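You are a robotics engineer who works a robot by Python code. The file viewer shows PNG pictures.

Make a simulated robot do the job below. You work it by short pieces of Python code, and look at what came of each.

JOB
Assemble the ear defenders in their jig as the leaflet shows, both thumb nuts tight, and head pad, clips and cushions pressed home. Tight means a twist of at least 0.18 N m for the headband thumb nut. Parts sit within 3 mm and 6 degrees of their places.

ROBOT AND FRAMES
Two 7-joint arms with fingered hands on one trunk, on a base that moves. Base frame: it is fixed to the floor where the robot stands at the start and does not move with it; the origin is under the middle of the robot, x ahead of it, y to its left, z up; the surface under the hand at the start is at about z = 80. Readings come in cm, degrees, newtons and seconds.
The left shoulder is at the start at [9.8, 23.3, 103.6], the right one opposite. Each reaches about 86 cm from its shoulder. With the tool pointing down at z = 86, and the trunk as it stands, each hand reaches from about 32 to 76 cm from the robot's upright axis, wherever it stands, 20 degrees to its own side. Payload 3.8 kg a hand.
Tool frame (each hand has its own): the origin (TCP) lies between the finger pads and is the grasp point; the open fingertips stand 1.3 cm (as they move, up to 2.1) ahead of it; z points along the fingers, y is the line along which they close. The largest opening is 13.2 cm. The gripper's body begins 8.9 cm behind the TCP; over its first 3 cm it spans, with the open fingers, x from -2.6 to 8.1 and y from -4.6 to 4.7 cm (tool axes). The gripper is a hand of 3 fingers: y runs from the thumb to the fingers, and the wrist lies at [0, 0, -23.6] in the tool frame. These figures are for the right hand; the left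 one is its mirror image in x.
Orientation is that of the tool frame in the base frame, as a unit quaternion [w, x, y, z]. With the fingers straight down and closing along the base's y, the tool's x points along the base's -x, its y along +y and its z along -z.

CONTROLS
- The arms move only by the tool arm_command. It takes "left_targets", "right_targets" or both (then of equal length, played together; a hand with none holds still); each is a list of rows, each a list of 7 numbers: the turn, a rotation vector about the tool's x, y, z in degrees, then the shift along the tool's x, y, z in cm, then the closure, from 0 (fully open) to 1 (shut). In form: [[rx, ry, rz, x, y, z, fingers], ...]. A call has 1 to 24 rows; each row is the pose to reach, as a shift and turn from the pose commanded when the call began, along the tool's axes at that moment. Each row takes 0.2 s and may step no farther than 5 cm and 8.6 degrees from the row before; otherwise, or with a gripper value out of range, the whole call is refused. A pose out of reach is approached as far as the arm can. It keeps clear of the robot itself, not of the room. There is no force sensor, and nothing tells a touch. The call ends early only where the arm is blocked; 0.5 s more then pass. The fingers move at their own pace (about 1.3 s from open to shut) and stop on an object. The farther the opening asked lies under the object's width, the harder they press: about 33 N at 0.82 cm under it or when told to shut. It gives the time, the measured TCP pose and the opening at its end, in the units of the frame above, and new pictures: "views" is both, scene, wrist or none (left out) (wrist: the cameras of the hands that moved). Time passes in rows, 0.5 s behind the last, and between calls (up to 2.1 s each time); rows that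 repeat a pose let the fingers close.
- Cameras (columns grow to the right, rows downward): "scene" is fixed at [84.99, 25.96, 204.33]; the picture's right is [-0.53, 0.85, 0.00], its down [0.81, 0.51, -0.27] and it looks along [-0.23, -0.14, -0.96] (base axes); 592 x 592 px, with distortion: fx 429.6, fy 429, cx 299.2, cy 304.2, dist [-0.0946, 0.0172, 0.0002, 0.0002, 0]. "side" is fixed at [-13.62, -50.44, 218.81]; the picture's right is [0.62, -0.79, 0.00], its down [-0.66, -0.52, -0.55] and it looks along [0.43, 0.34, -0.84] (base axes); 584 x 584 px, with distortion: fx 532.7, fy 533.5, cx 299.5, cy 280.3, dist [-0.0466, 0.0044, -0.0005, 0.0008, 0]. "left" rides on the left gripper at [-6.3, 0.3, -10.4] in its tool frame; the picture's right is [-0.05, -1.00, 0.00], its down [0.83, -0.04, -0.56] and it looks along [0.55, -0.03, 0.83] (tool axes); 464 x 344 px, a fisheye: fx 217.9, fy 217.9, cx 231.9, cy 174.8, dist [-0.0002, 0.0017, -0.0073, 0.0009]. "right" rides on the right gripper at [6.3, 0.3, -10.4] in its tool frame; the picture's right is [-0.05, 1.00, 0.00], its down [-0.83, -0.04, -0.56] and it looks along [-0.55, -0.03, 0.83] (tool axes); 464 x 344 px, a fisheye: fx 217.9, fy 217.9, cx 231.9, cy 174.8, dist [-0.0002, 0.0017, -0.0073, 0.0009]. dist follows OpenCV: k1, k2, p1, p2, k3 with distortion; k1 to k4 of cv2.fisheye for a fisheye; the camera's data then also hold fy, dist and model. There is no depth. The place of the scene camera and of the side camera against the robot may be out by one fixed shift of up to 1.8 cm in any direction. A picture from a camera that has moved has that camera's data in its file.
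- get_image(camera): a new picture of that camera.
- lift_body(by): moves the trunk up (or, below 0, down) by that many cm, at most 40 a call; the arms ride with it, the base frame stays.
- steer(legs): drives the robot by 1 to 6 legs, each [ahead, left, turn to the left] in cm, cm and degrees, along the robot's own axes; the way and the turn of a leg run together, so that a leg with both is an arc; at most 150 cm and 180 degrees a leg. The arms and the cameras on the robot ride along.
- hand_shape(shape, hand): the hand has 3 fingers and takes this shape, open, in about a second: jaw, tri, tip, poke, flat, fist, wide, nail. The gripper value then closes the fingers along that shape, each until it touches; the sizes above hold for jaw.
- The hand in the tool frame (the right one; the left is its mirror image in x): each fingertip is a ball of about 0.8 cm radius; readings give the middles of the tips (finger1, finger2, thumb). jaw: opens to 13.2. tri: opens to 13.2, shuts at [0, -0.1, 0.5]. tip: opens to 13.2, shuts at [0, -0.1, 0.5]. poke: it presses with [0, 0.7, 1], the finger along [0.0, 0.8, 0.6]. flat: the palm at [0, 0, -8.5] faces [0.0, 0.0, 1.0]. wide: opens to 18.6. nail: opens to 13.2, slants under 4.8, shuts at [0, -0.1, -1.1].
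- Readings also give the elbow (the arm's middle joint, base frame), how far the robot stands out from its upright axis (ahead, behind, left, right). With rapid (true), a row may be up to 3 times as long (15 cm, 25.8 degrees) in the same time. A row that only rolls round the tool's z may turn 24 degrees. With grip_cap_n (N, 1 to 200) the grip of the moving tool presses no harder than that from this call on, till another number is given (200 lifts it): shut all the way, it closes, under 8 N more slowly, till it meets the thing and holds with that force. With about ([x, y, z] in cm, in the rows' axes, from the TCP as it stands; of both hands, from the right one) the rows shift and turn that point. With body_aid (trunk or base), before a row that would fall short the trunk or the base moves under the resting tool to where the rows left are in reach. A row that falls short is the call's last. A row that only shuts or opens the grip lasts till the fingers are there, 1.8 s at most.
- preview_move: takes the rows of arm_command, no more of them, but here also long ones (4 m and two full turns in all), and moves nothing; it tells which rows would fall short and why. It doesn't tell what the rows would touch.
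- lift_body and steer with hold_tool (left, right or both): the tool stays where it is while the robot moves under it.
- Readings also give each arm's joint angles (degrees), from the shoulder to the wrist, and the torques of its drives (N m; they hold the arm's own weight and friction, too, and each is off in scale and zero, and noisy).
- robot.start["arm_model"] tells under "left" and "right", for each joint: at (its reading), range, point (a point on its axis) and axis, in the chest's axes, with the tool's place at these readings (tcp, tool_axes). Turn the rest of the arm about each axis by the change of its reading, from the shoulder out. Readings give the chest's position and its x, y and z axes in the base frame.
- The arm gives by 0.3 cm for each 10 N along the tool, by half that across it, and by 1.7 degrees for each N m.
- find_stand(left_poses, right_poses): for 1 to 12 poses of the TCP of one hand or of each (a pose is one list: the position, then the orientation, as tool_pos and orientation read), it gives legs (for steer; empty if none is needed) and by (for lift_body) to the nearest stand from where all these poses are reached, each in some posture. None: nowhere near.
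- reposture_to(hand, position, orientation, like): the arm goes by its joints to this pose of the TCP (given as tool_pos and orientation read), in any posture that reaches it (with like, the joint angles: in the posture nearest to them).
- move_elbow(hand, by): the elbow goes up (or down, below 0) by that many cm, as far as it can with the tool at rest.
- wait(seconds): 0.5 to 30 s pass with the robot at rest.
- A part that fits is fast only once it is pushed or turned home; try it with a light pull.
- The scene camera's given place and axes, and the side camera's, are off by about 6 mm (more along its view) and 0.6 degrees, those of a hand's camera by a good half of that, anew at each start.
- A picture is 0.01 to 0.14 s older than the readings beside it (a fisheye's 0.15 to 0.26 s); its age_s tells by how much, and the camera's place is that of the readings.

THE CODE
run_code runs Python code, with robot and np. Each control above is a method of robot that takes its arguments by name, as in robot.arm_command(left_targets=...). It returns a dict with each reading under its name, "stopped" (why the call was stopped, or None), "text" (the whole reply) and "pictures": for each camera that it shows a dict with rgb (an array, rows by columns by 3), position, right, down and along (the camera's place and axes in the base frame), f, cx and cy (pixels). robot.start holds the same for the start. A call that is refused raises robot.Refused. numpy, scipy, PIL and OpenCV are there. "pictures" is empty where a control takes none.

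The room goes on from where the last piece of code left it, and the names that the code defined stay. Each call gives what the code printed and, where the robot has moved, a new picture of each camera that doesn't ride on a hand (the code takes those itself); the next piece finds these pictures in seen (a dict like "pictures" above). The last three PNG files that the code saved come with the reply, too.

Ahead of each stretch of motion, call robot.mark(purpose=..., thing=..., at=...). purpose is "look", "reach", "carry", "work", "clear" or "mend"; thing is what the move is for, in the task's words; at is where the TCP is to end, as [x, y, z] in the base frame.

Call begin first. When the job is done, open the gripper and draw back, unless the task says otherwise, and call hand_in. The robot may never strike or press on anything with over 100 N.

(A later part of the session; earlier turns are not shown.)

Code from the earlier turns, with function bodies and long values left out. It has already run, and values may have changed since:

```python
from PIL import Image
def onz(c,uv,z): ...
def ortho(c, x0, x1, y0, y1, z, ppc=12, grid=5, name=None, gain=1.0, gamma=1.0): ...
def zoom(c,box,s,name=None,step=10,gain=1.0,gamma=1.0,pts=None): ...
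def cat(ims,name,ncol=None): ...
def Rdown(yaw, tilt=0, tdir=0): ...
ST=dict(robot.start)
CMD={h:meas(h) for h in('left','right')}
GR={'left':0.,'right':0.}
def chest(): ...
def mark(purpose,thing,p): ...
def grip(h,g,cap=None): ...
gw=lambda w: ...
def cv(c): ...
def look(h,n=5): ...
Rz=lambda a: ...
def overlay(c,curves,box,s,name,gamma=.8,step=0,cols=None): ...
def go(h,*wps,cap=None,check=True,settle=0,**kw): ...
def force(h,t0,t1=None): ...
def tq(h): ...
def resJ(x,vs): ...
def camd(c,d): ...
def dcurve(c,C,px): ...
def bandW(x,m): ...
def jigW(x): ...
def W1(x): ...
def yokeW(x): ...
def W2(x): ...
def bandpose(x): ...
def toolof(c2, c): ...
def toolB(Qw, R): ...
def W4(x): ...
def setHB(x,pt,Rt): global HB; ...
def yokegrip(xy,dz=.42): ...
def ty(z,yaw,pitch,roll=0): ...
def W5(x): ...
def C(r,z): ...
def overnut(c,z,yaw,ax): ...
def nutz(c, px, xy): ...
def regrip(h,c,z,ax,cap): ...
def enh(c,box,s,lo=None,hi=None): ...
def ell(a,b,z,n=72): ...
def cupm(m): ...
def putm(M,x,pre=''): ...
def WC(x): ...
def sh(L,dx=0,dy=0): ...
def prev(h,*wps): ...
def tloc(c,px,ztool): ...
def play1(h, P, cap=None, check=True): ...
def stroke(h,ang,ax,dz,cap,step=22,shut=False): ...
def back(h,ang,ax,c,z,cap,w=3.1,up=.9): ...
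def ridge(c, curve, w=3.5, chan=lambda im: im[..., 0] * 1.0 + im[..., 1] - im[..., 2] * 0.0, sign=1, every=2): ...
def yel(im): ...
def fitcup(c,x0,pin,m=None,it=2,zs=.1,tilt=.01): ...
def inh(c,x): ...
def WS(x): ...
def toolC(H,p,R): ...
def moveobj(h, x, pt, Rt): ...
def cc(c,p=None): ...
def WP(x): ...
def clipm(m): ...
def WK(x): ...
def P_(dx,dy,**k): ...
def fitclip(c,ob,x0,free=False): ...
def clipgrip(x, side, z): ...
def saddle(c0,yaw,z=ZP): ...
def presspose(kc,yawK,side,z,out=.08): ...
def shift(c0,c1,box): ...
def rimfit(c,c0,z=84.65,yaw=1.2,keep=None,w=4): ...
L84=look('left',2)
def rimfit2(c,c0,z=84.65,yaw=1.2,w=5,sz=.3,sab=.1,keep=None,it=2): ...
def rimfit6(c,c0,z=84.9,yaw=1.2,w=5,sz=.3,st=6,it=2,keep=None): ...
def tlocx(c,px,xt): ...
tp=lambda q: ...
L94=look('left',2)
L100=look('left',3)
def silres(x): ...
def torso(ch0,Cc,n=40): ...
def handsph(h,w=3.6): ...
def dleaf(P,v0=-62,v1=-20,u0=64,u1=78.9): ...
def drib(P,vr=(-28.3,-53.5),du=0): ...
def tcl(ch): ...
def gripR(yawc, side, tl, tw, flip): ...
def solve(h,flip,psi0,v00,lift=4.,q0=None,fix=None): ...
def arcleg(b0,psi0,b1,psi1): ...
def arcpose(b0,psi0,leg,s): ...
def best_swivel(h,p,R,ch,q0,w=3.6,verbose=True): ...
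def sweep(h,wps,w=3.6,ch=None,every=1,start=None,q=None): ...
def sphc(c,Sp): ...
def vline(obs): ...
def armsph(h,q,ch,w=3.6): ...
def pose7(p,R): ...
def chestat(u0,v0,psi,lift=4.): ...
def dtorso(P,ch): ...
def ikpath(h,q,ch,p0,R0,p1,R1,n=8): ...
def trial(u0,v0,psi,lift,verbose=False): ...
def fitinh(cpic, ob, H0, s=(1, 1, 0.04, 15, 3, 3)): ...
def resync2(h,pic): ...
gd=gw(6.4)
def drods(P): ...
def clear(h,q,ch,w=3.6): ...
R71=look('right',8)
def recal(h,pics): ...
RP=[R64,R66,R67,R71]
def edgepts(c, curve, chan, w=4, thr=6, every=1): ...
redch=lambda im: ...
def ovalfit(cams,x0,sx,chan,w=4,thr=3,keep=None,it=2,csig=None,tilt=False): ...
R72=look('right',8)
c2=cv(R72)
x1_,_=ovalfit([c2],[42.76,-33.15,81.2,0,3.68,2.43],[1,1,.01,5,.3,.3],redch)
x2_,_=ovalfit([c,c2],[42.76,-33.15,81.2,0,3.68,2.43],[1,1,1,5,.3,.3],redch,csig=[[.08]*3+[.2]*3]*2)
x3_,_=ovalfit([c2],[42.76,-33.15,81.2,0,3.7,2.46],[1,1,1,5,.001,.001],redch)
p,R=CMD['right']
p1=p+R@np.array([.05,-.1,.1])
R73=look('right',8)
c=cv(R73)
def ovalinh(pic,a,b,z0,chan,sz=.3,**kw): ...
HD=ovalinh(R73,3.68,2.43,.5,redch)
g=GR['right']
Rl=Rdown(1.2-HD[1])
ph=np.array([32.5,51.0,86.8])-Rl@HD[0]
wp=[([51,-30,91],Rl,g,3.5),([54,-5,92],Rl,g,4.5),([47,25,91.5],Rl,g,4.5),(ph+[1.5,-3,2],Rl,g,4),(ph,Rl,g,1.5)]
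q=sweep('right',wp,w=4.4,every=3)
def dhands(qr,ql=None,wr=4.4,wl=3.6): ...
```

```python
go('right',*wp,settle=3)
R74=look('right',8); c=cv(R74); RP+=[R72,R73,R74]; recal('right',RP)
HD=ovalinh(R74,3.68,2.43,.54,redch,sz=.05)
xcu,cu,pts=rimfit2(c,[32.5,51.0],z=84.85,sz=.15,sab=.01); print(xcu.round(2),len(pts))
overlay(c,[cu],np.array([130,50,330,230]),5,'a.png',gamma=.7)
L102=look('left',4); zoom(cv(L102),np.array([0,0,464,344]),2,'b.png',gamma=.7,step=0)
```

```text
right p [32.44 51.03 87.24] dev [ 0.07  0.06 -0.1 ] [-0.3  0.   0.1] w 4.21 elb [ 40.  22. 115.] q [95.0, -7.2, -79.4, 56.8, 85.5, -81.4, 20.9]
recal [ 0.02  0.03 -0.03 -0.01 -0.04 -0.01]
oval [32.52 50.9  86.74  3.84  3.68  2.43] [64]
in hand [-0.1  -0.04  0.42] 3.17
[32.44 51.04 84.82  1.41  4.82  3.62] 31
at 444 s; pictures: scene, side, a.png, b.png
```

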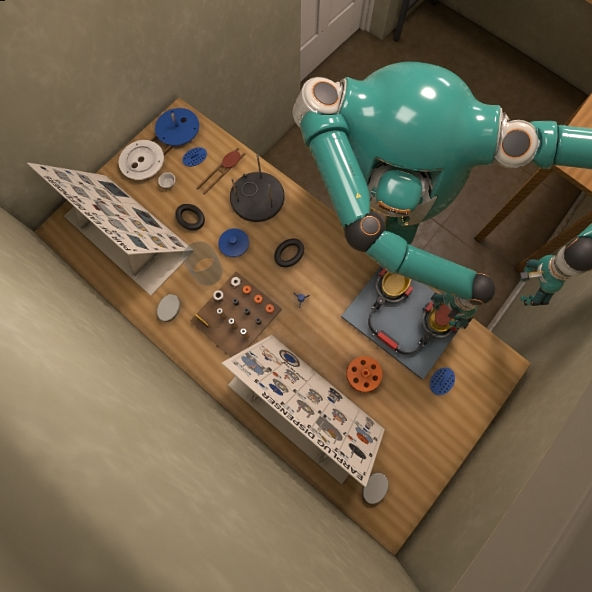

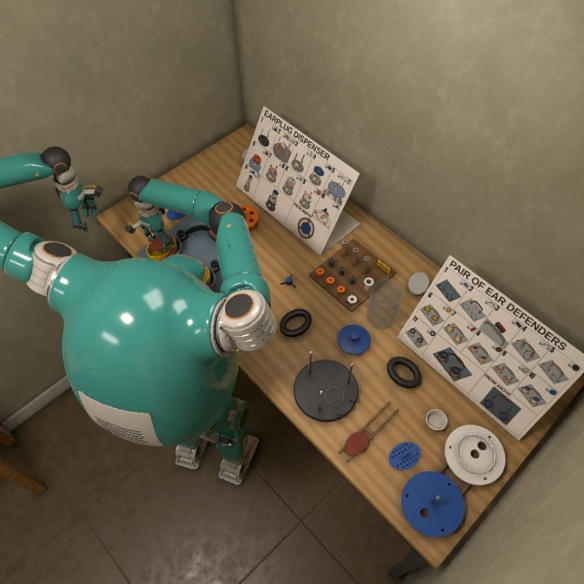

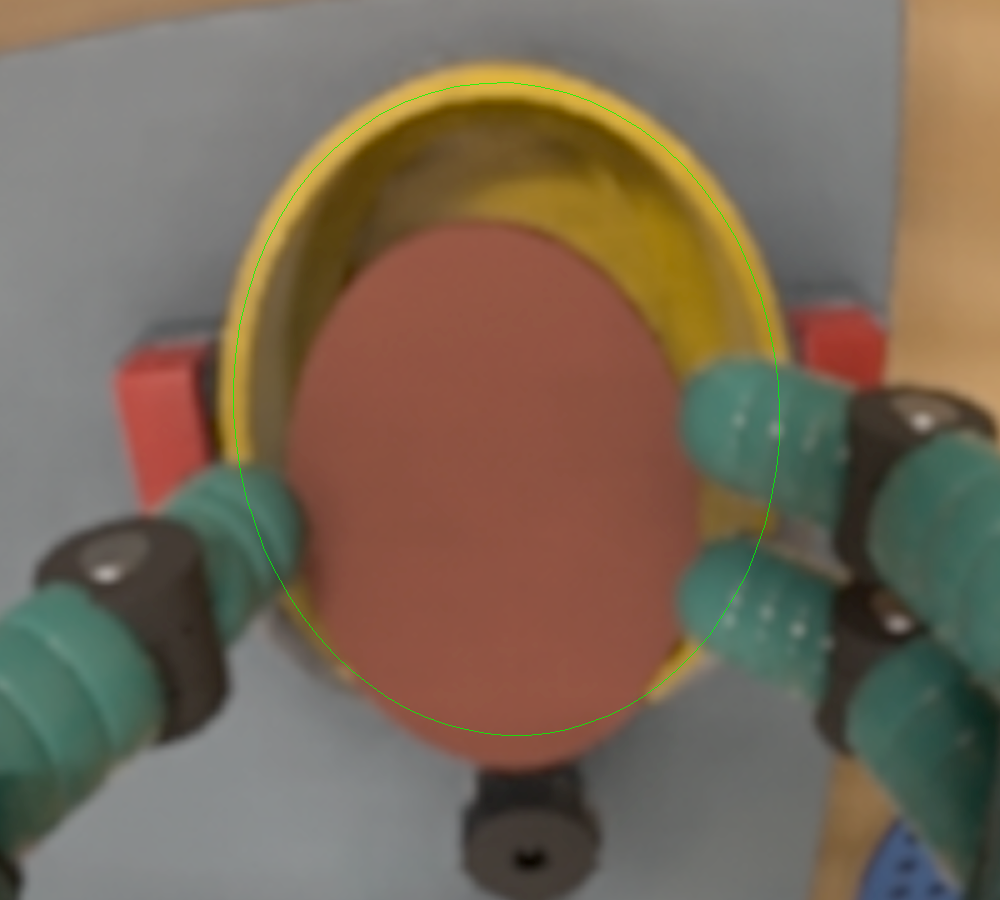

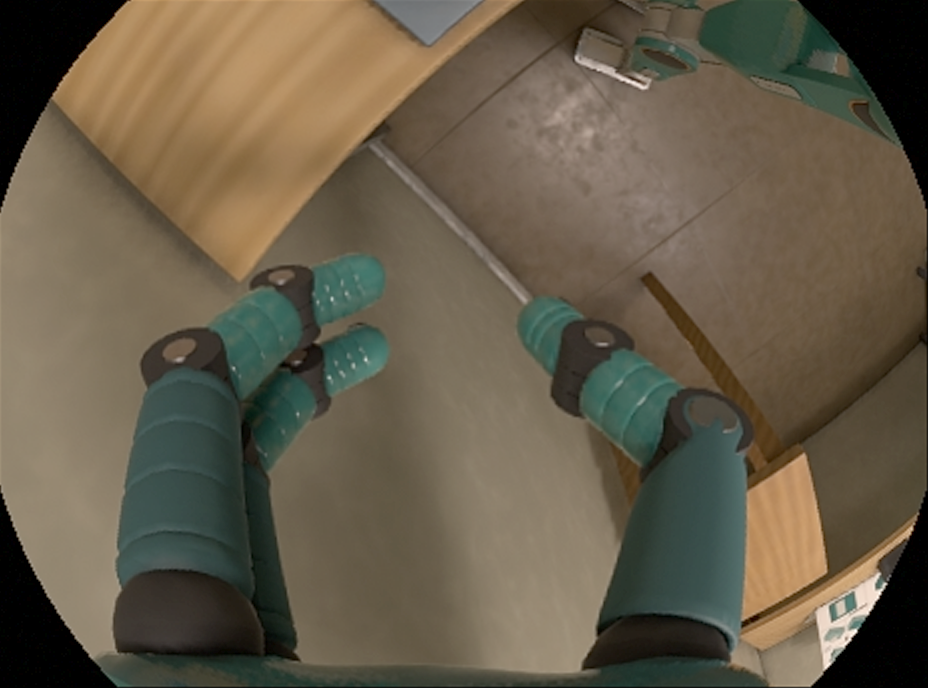

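```python
p,R=R74['tool']
x0=np.r_[p+R@np.array([-.13,.03,.54]),1.2,3.68,2.43,0,0]
x,cu=ovalfit([c],x0,[1,1,.05,10,.001,.001,4,4],redch,w=3,thr=5)
pts=edgepts(c,cu,redch,3,5)
overlay(c,[cu]+[onz(c,[q],x[2]) for q in pts],np.array([170,80,290,215]),7,'a.png',gamma=.7,cols=[(0,255,0,200)]+[(255,255,0,255)]*100)
ovalinh(R73,3.68,2.43,.5,redch)
print([shift(R73,R74,b) for b in ((215,196,250,208),(186,125,196,140))])
```

```text
oval [32.56 50.87 86.63  3.5   3.68  2.43 -2.72  0.83] [68]
oval [ 43.91 -33.15  85.04   0.18   3.68   2.43] [72]
in hand [-0.13  0.03  0.54] 0.56
[array([  0.  , -16.51]), array([ 0.  , -0.16])]
at 444 s; pictures: a.png
```

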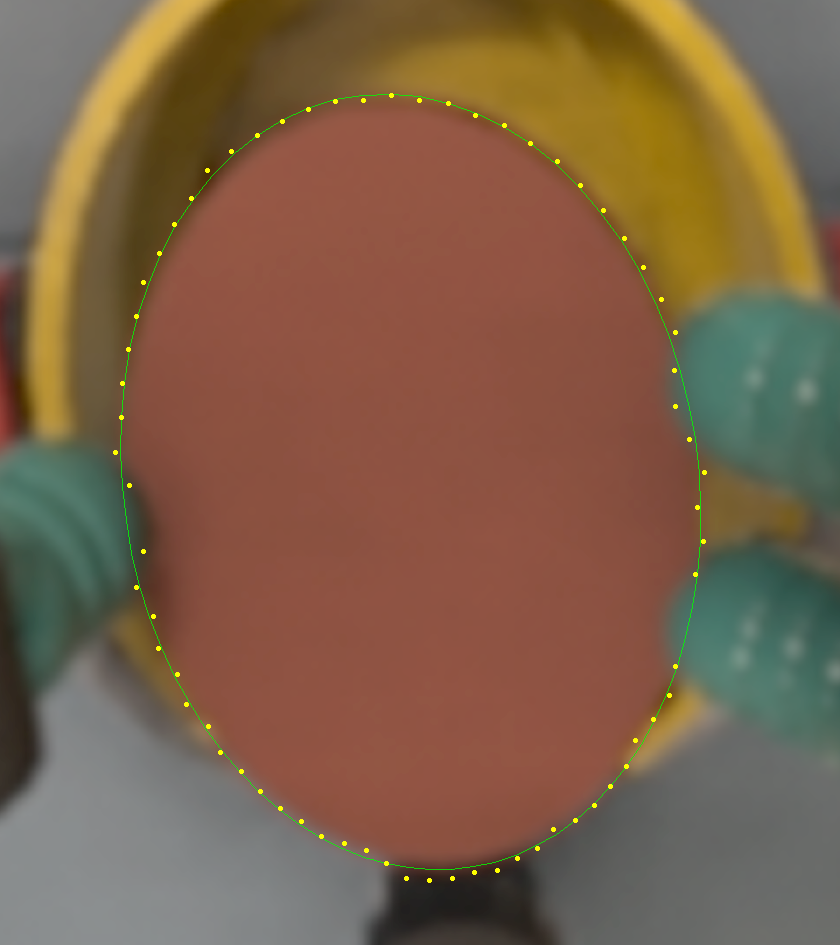

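```python
p,R=CMD['right']; R1=Rz(-2.2)@R; p1=p+[-.12,.16,0]; p1[2]=86.15
t0=tq('right')
go('right',(p1+[0,0,.4],R1,GR['right'],1.2),(p1,R1,GR['right'],.8),settle=1); print(force('right',t0).round(1))
R75=look('right',4)
mark('clear','first damper',p1+[0,0,3])
grip('right',gw(5.8),7)
R76=look('right',8); c=cv(R76)
cat([zoom(cv(k),np.array([150,55,310,225]),4.2,None,gamma=.7,step=20) for k in (R75,R76)],'a.png')
```

```text
right p [32.37 51.27 86.08] dev [ 0.1   0.12 -0.07] [-0.4  0.1 -0.1] w 4.21 elb [ 40.  23. 115.] q [94.1, -8.5, -80.0, 54.7, 84.9, -80.6, 22.1]
[-0.4  0.3 -0.1]
right p [32.34 51.43 86.21] dev [0.07 0.27 0.06] [-0.5  0.2 -0.1] w 5.84 elb [ 40.  23. 115.] q [94.1, -8.5, -79.9, 54.6, 84.9, -80.6, 22.0]
  tips [[1.12, 3.79, 0.47], [-1.27, 3.69, 0.47], [0.01, -3.73, 0.27]]
at 447 s; pictures: scene, side, a.png
```

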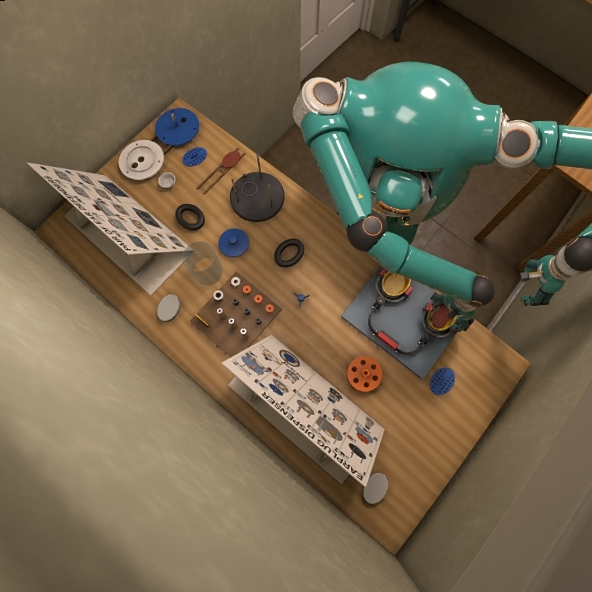

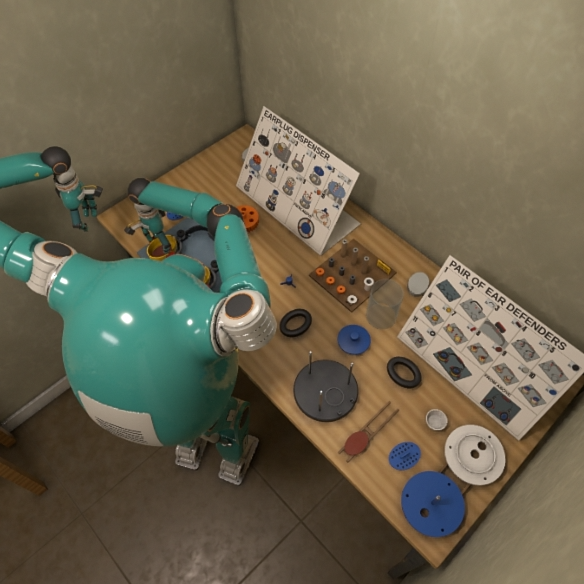

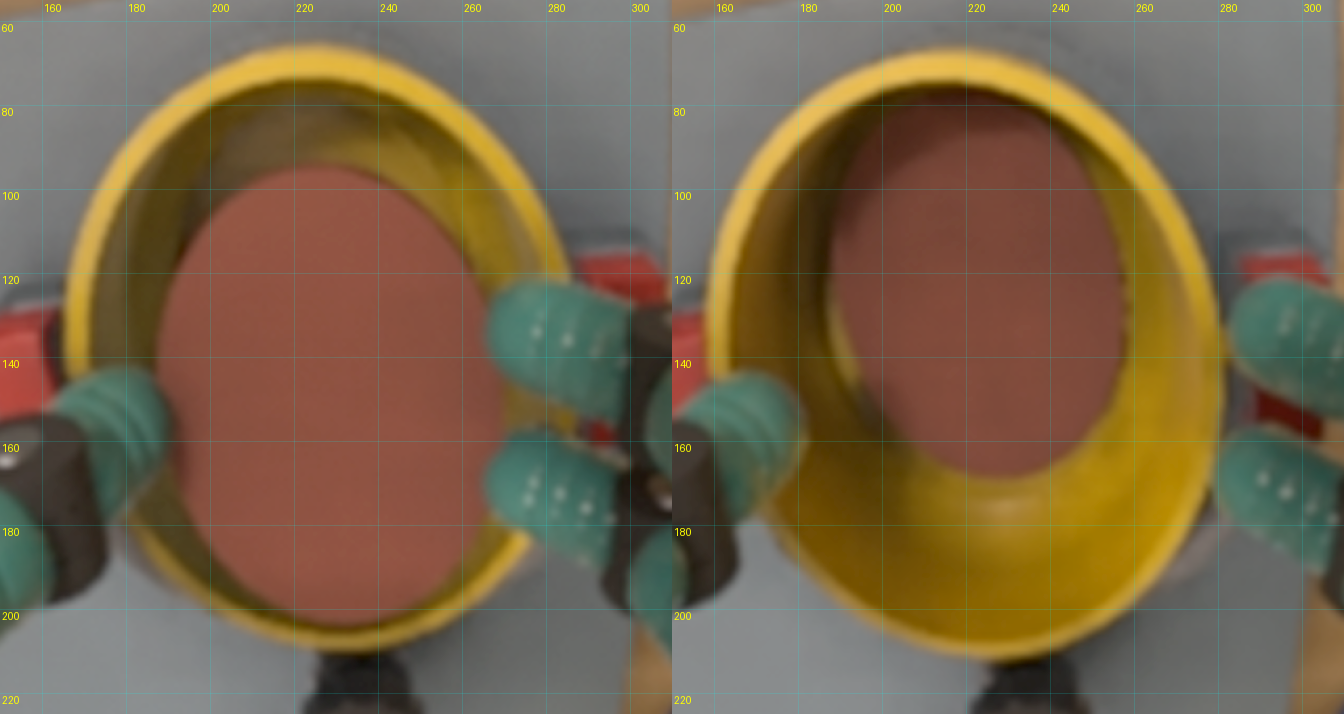

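```python
p,R=CMD['right']
go('right',(p+[0,0,1.2],R,GR['right'],1.5),(p+[3.5,-1,4],R,gw(6.4),2.5),settle=3)
R77=look('right',8); c=cv(R77)
xcu,cu,pts=rimfit2(c,[32.45,50.85],z=84.85,sz=.15,sab=.01); print(xcu.round(2),len(pts))
print(rimfit6(c,[32.45,50.85])[0].round(2))
xd,cud=ovalfit([c],[32.45,50.85,81.8,1.2,3.68,2.43],[1,1,.1,10,.001,.001],redch,w=4,thr=4)
overlay(c,[cu,cud],np.array([140,20,320,180]),5.5,'a.png',gamma=.7)
ortho(c,27,43,43,59,84.5,ppc=55,grid=1,gamma=.7,name='b.png')
```

```text
right p [35.81 50.29 90.04] dev [ 0.04  0.13 -0.11] [-0.3  0.3 -0.1] w 6.34 elb [ 42.  21. 117.] q [97.0, -2.0, -78.2, 59.4, 88.0, -83.2, 20.6]
[32.67 50.74 84.9   1.08  4.82  3.62] 73
[32.69 50.74 84.93  1.13  0.86  0.17]
oval [32.18 50.88 81.85  5.54  3.68  2.43] [69]
at 448 s; pictures: scene, side, a.png, b.png
```

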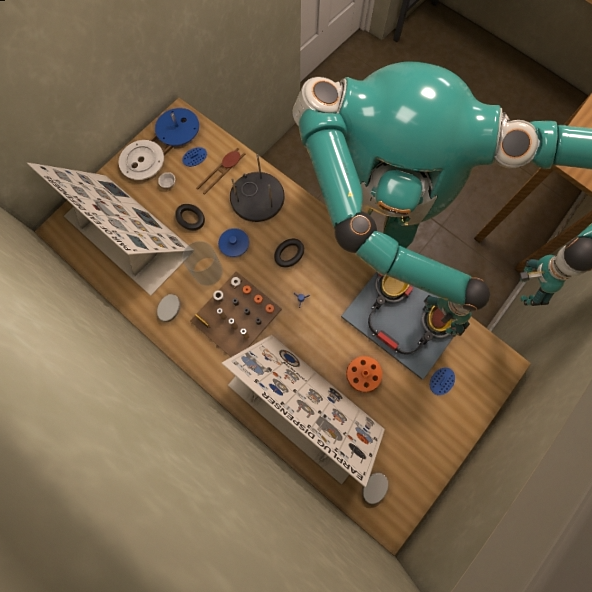

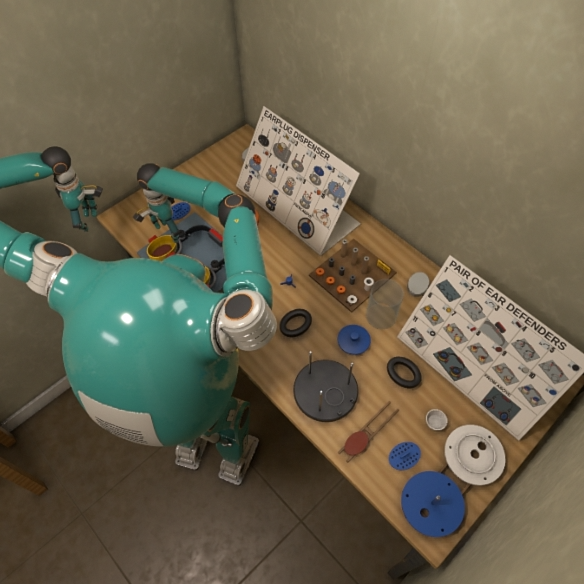

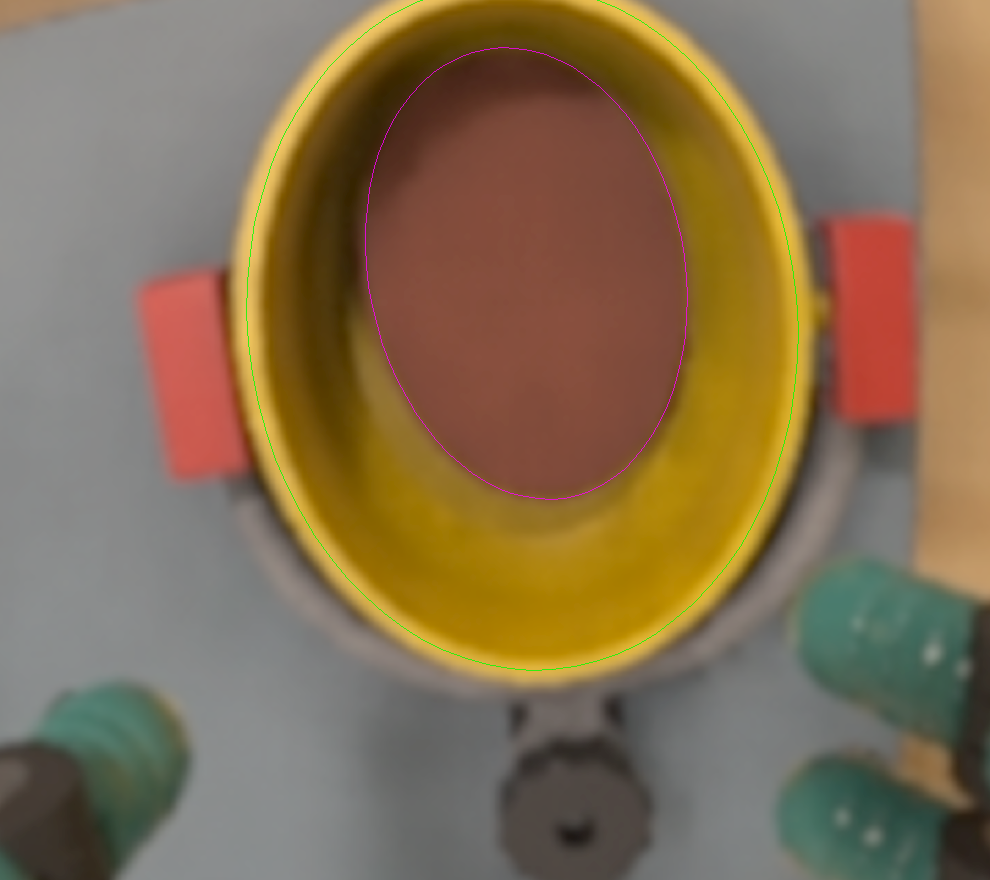

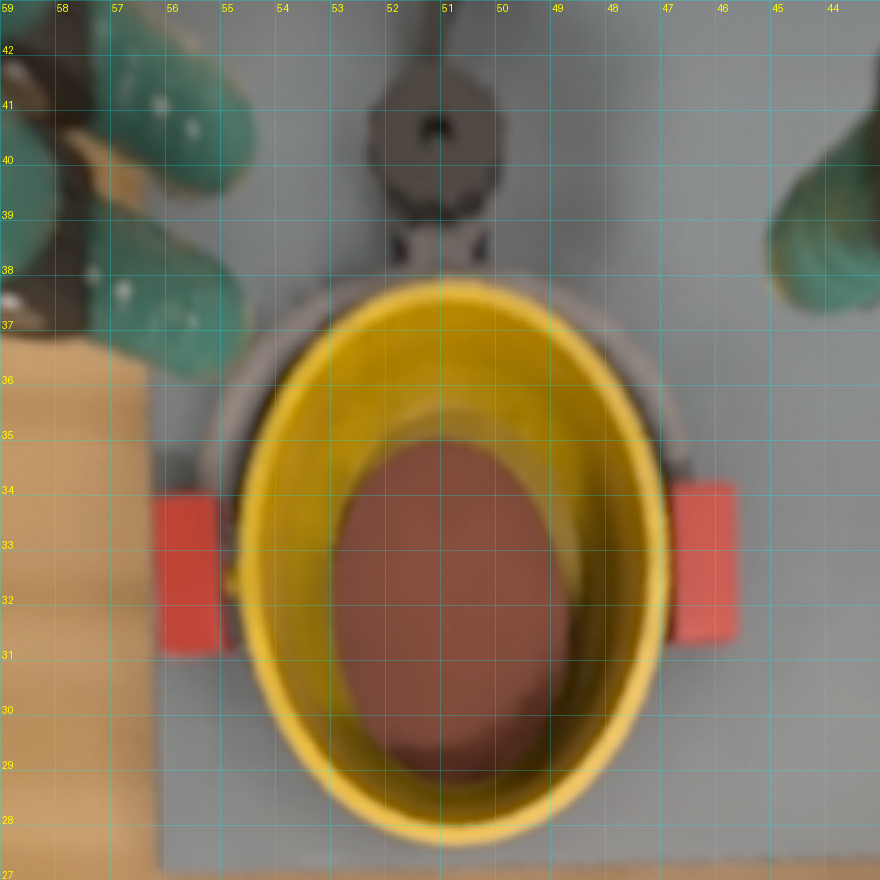

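```python
RP.append(R77); recal('right',RP[-4:]); print(ST['right_fingertips'])
off=CMD['right'][0]-R77['tool'][0]; print(off)
FM=np.array([0,3.98,.48]); R1=Rdown(3)
pd=np.r_[xd[:2],81.85+.8]+np.r_[off[:2],0]-R1@FM
mark('mend','first damper: slide it to the middle of the cup',pd)
go('right',(pd+[0,0,3.5],R1,GR['right'],2.5),(pd+[0,0,.35],R1,GR['right'],1.5),settle=1); t0=tq('right')
go('right',(pd+[0,0,-.05],R1,GR['right'],.6),settle=1); print(force('right',t0).round(1))
R78=look('right',6); c=cv(R78)
zoom(c,np.array([200,60,380,230]),5.5,'a.png',gamma=.7,step=20)
```

```text
recal [ 0.08  0.04 -0.07 -0.03  0.   -0.04]
[[1.28, 3.89, 0.56], [-1.17, 3.9, 0.52], [0.01, -4.2, 0.48]]
[-0.14504295  0.09034368  0.02259509]
right p [32.11 47.18 83.53] dev [-0.13  0.18  0.05] [-0.3  0.1  0.2] w 6.34 elb [ 43.  20. 113.] q [89.9, -1.3, -83.4, 69.8, 81.8, -78.5, 25.6]
right p [32.11 47.24 83.39] dev [-0.13  0.25  0.31] [-1.   0.3  0.1] w 6.36 elb [ 44.  20. 113.] q [89.5, -1.0, -83.4, 70.2, 81.4, -77.9, 25.7]
[-0.1  1.  10.8]
at 451 s; pictures: scene, side, a.png
```

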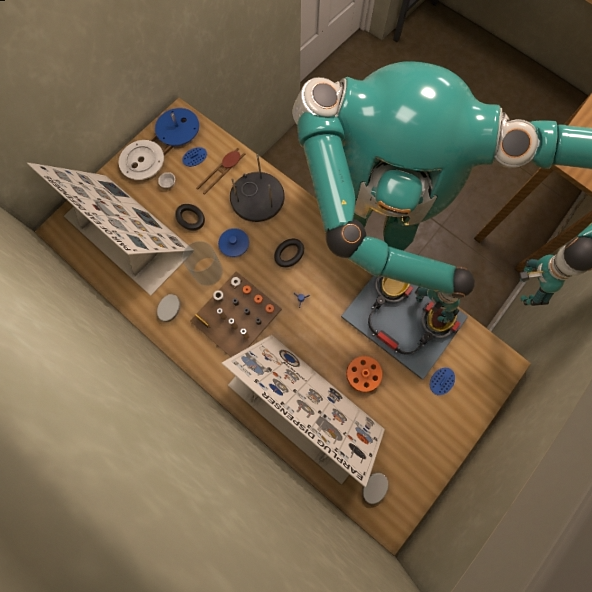

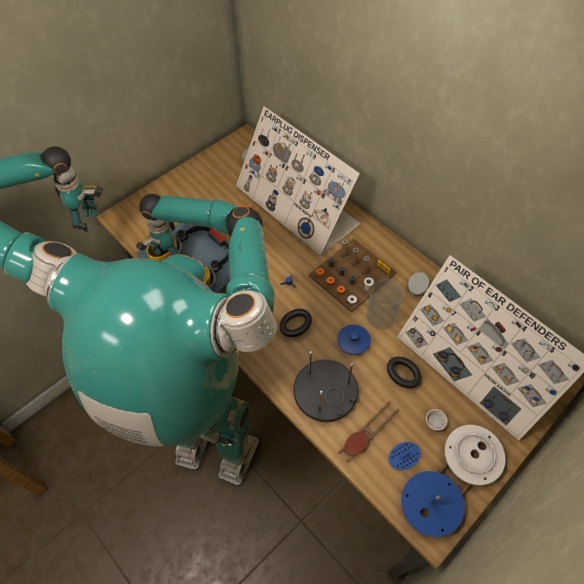

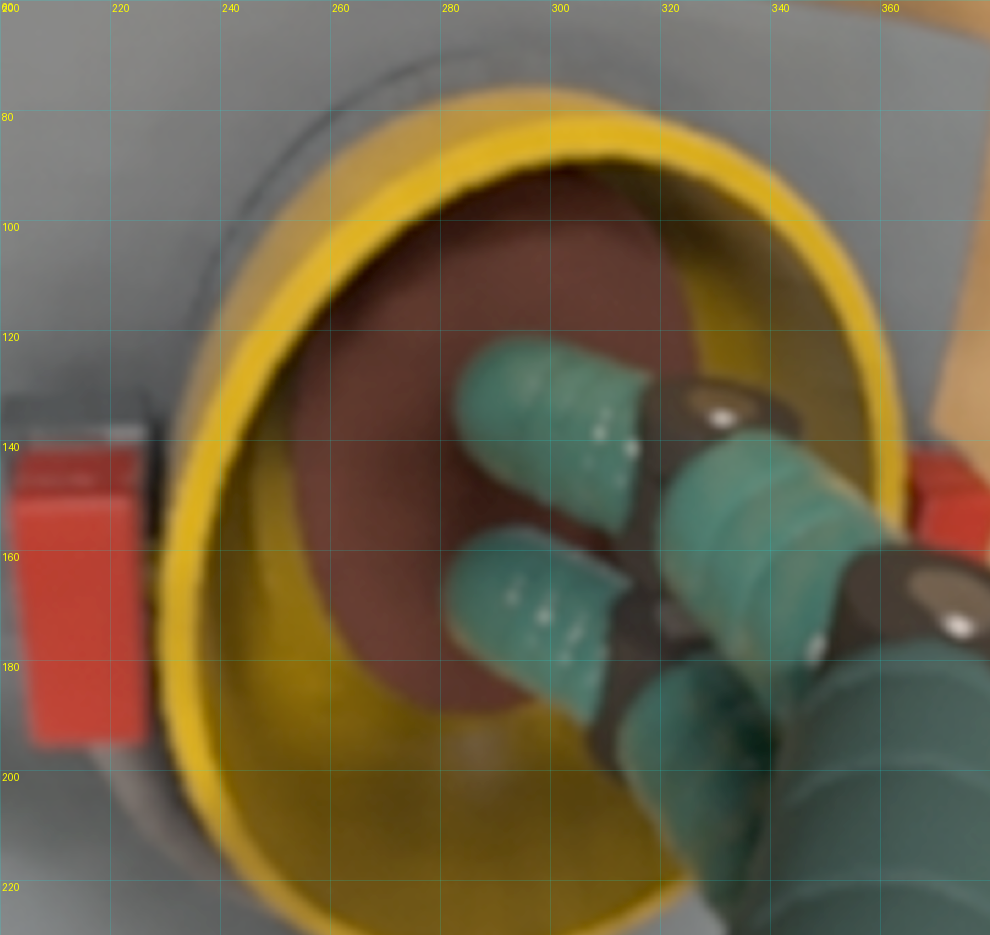

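```python
p,R=CMD['right']; ctr=p+R@FM
R2=Rz(-3.5)@R; p2=ctr+[.46,-.1,.08]-R2@FM
go('right',(p+[0.05,0,.12],R,GR['right'],.5),(p2,R2,GR['right'],.3),settle=1); print(force('right',t0).round(1))
R79=look('right',6)
cat([zoom(cv(k),np.array([215,65,375,225]),4.2,None,gamma=.6,step=20) for k in (R78,R79)],'a.png')
for k in (R78,R79):
    c=cv(k); x_,cu,pts=rimfit2(c,[32.6,50.75],z=84.9,sz=.1,sab=.01); print(x_.round(2),len(pts))
    ovalfit([c],[32.3,50.85,82.0,3,3.68,2.43],[1,1,.1,10,.001,.001],redch,w=5,thr=3,keep=lambda c_,q:q[1]>125 and q[0]<292 or (q[0]>312 and q[1]<128 and q[1]>97))
```

```text
right p [32.18 47.01 83.47] dev [-0.28  0.12  0.31] [-0.9  0.5 -0.4] w 6.4 elb [ 44.  20. 113.] q [89.3, -0.9, -83.2, 70.4, 81.3, -78.1, 28.6]
[-2.8  0.8  8.9]
[32.52 50.8  84.88  0.66  4.82  3.62] 39
oval [31.92 50.92 82.14  6.18  3.68  2.43] [32]
[32.56 50.75 84.94  1.07  4.82  3.62] 41
oval [32.11 50.89 82.16  6.09  3.68  2.43] [30]
at 451 s; pictures: scene, side, a.png
```

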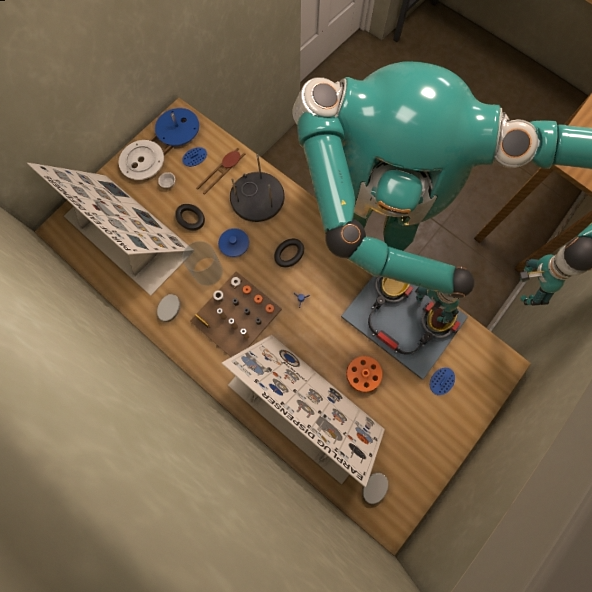

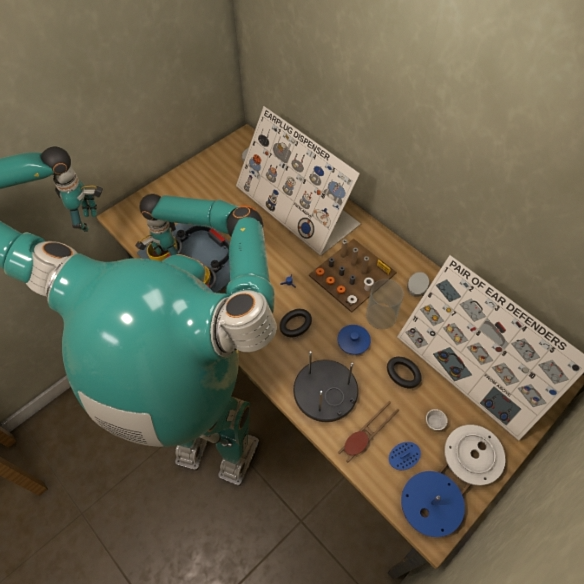

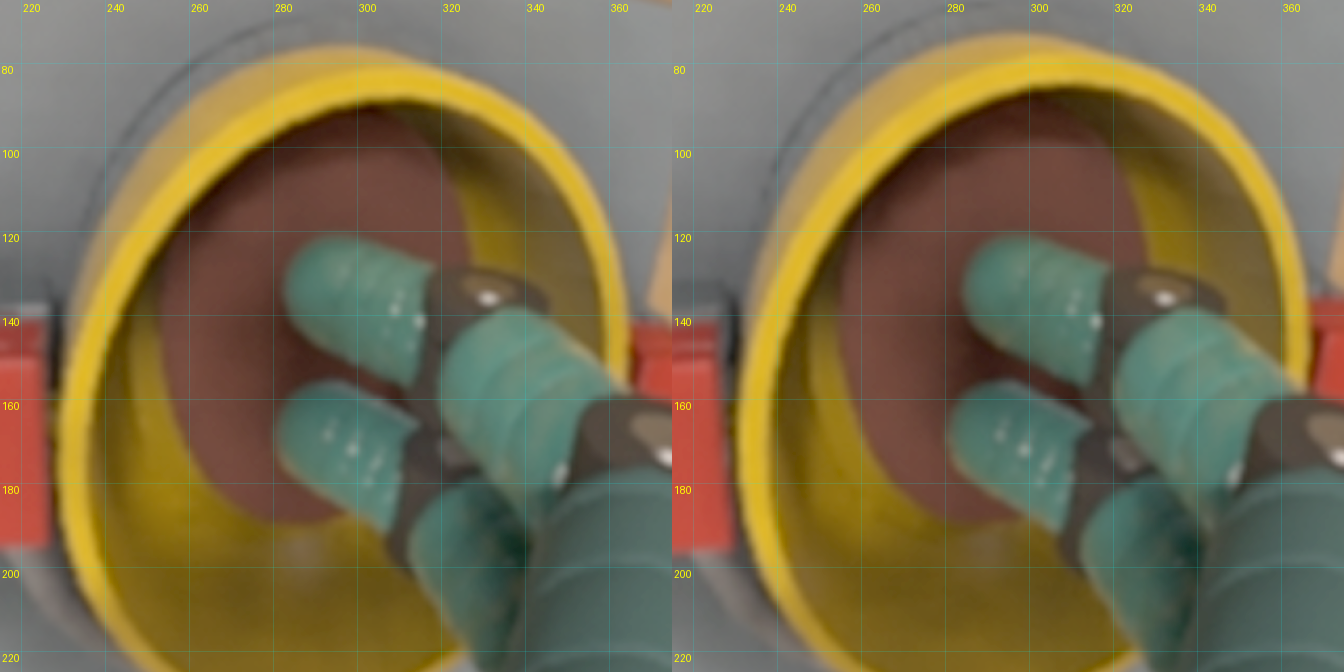

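```python
def dampcheck(k,c0,d0,**kw):
    c=cv(k); x_,cu,pts=rimfit2(c,c0,z=84.9,sz=.1,sab=.01)
    xd_,cud=ovalfit([c],np.r_[d0,3.68,2.43],[1,1,.1,10,.001,.001],redch,w=5,thr=3,**kw); print('cup',x_[:4].round(2),'rel',(xd_[:4]-x_[:4]).round(2)); return x_,xd_,cu,cud
kp=lambda c_,q:q[1]>125 and q[0]<292 or (q[0]>312 and q[1]<128 and q[1]>97)
p,R=CMD['right']; ctr=p+R@FM
R2=Rz(-3)@R; p2=ctr+[.45,-.08,0]-R2@FM
go('right',(p2,R2,GR['right'],.25),settle=1); print(force('right',t0).round(1))
R80=look('right',6)
x_,xd_,cu,cud=dampcheck(R80,[32.55,50.75],[32.5,50.85,82.1,4],keep=kp)
overlay(cv(R80),[cu,cud],np.array([215,55,375,225]),5.5,'a.png',gamma=.6)
```

```text
right p [32.49 46.85 83.36] dev [-0.21  0.03  0.2 ] [-0.7  0.3 -0.5] w 6.49 elb [ 44.  20. 113.] q [90.1, -0.7, -84.0, 70.4, 82.2, -77.6, 31.4]
[-3.7  1.3  7.6]
oval [32.2  50.97 82.14  7.13  3.68  2.43] [28]
cup [32.62 50.84 84.86  0.75] rel [-0.42  0.13 -2.72  6.38]
at 452 s; pictures: scene, side, a.png
```

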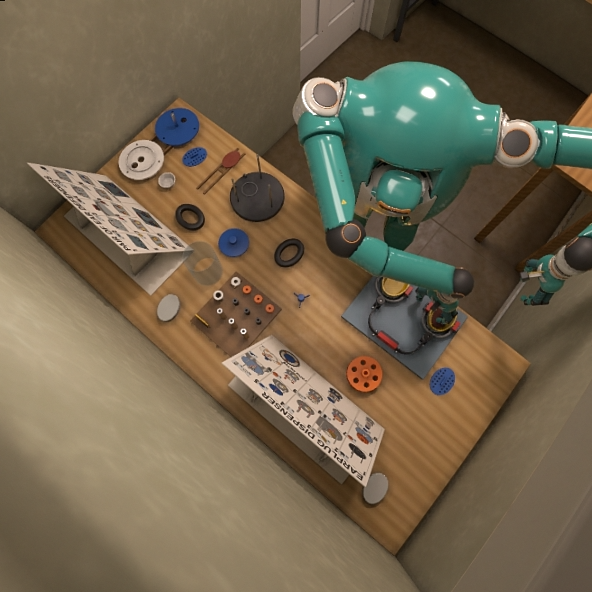

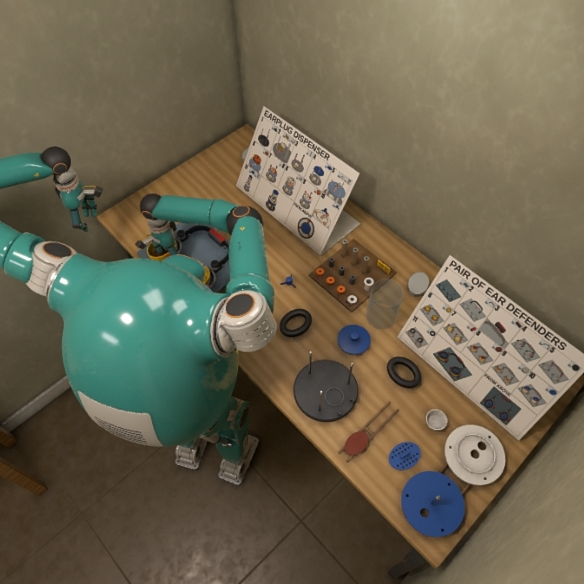

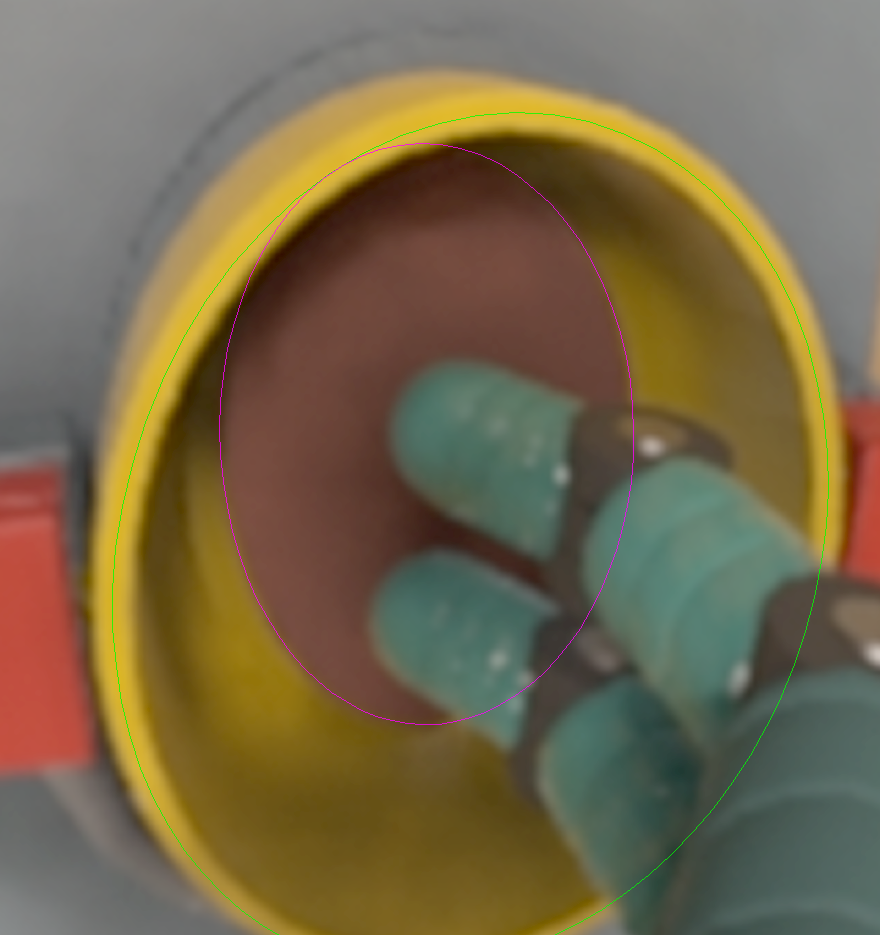

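```python
def stretch(im,lo=2,hi=98):
    a=np.asarray(im).astype(float); l,h=np.percentile(a.reshape(-1,3),lo,axis=0),np.percentile(a.reshape(-1,3),hi,axis=0)
    return Image.fromarray(np.clip((a-l)/(h-l)*255,0,255).astype(np.uint8))
R80b=look('right',16)
cat([stretch(ortho(cv(k),27.5,38,46.8,54.8,82.0,ppc=55,grid=1,gamma=.6)) for k in (R77,R78,R80b)],'a.png')
cat([stretch(ortho(cv(k),27.5,38,30.2,38.2,82.0,ppc=55,grid=1,gamma=.6)) for k in (L84,L94,L100)],'b.png')
```

```text
at 452 s; pictures: a.png, b.png
```

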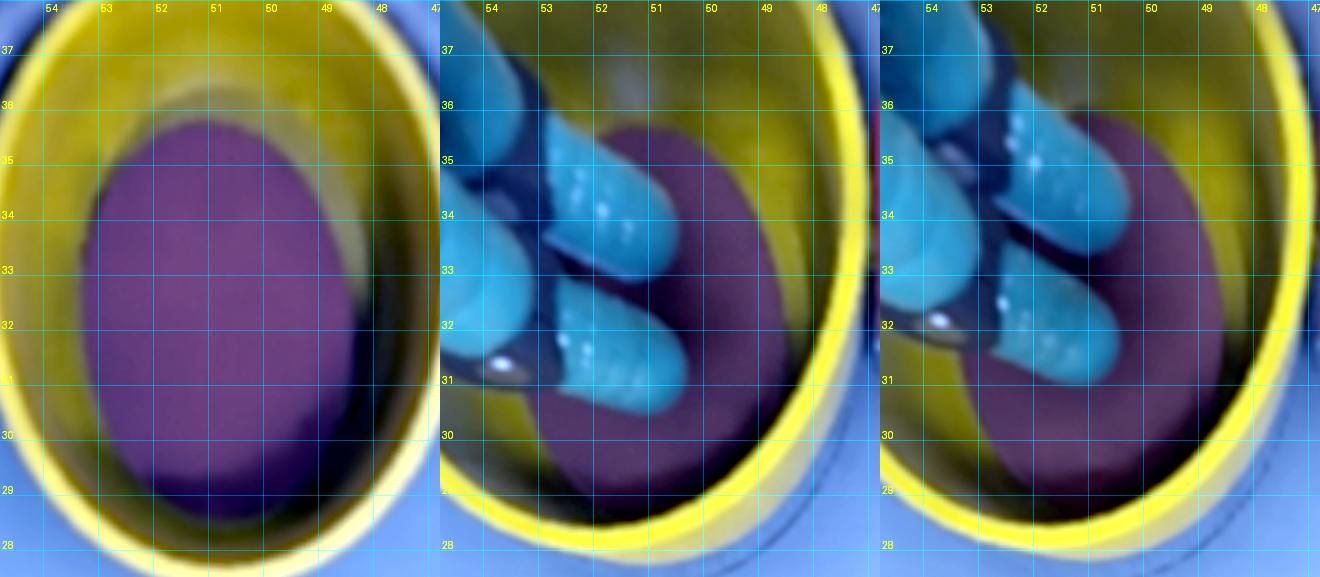

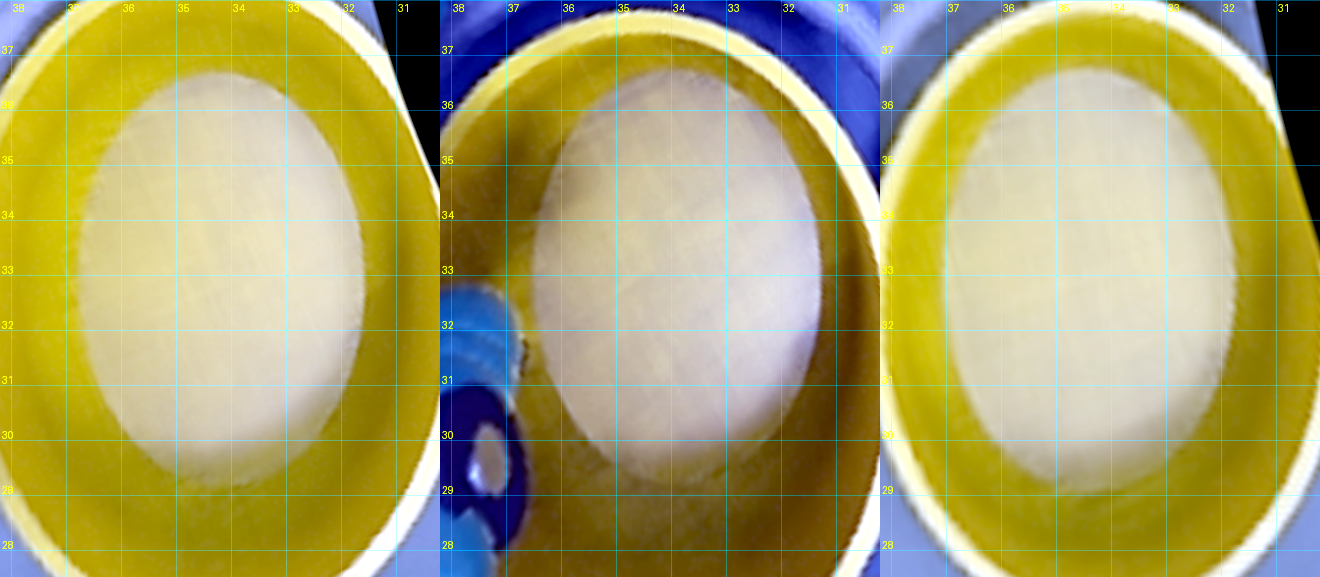

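```python
p,R=CMD['right']; ctr=p+R@FM
R2=Rz(-4)@R; p2=ctr+[.6,-.4,-.03]-R2@FM
go('right',(p2,R2,GR['right'],.25),settle=1); print(force('right',t0).round(1))
R81=look('right',12)
kp=lambda c_,q:q[1]>115 and q[0]<280 or (q[0]>312 and q[1]<128 and q[1]>92)
x_,xd_,cu,cud=dampcheck(R81,[32.6,50.8],[32.4,50.85,82.1,4],keep=kp)
cat([stretch(ortho(cv(k),27.5,38,46.8,54.8,82.0,ppc=55,grid=1,gamma=.6)) for k in (R78,R80b,R81)],'a.png')
```

```text
right p [32.81 46.64 83.5 ] dev [-0.22  0.19  0.37] [-0.7  0.3 -0.7] w 6.55 elb [ 44.  19. 113.] q [89.7, 0.3, -83.9, 71.5, 81.8, -77.6, 35.4]
[-2.2  2.8  7.8]
oval [32.12 50.93 82.1   8.23  3.68  2.43] [21]
cup [32.59 50.9  84.83  0.99] rel [-0.47  0.04 -2.73  7.24]
at 455 s; pictures: scene, side, a.png
```

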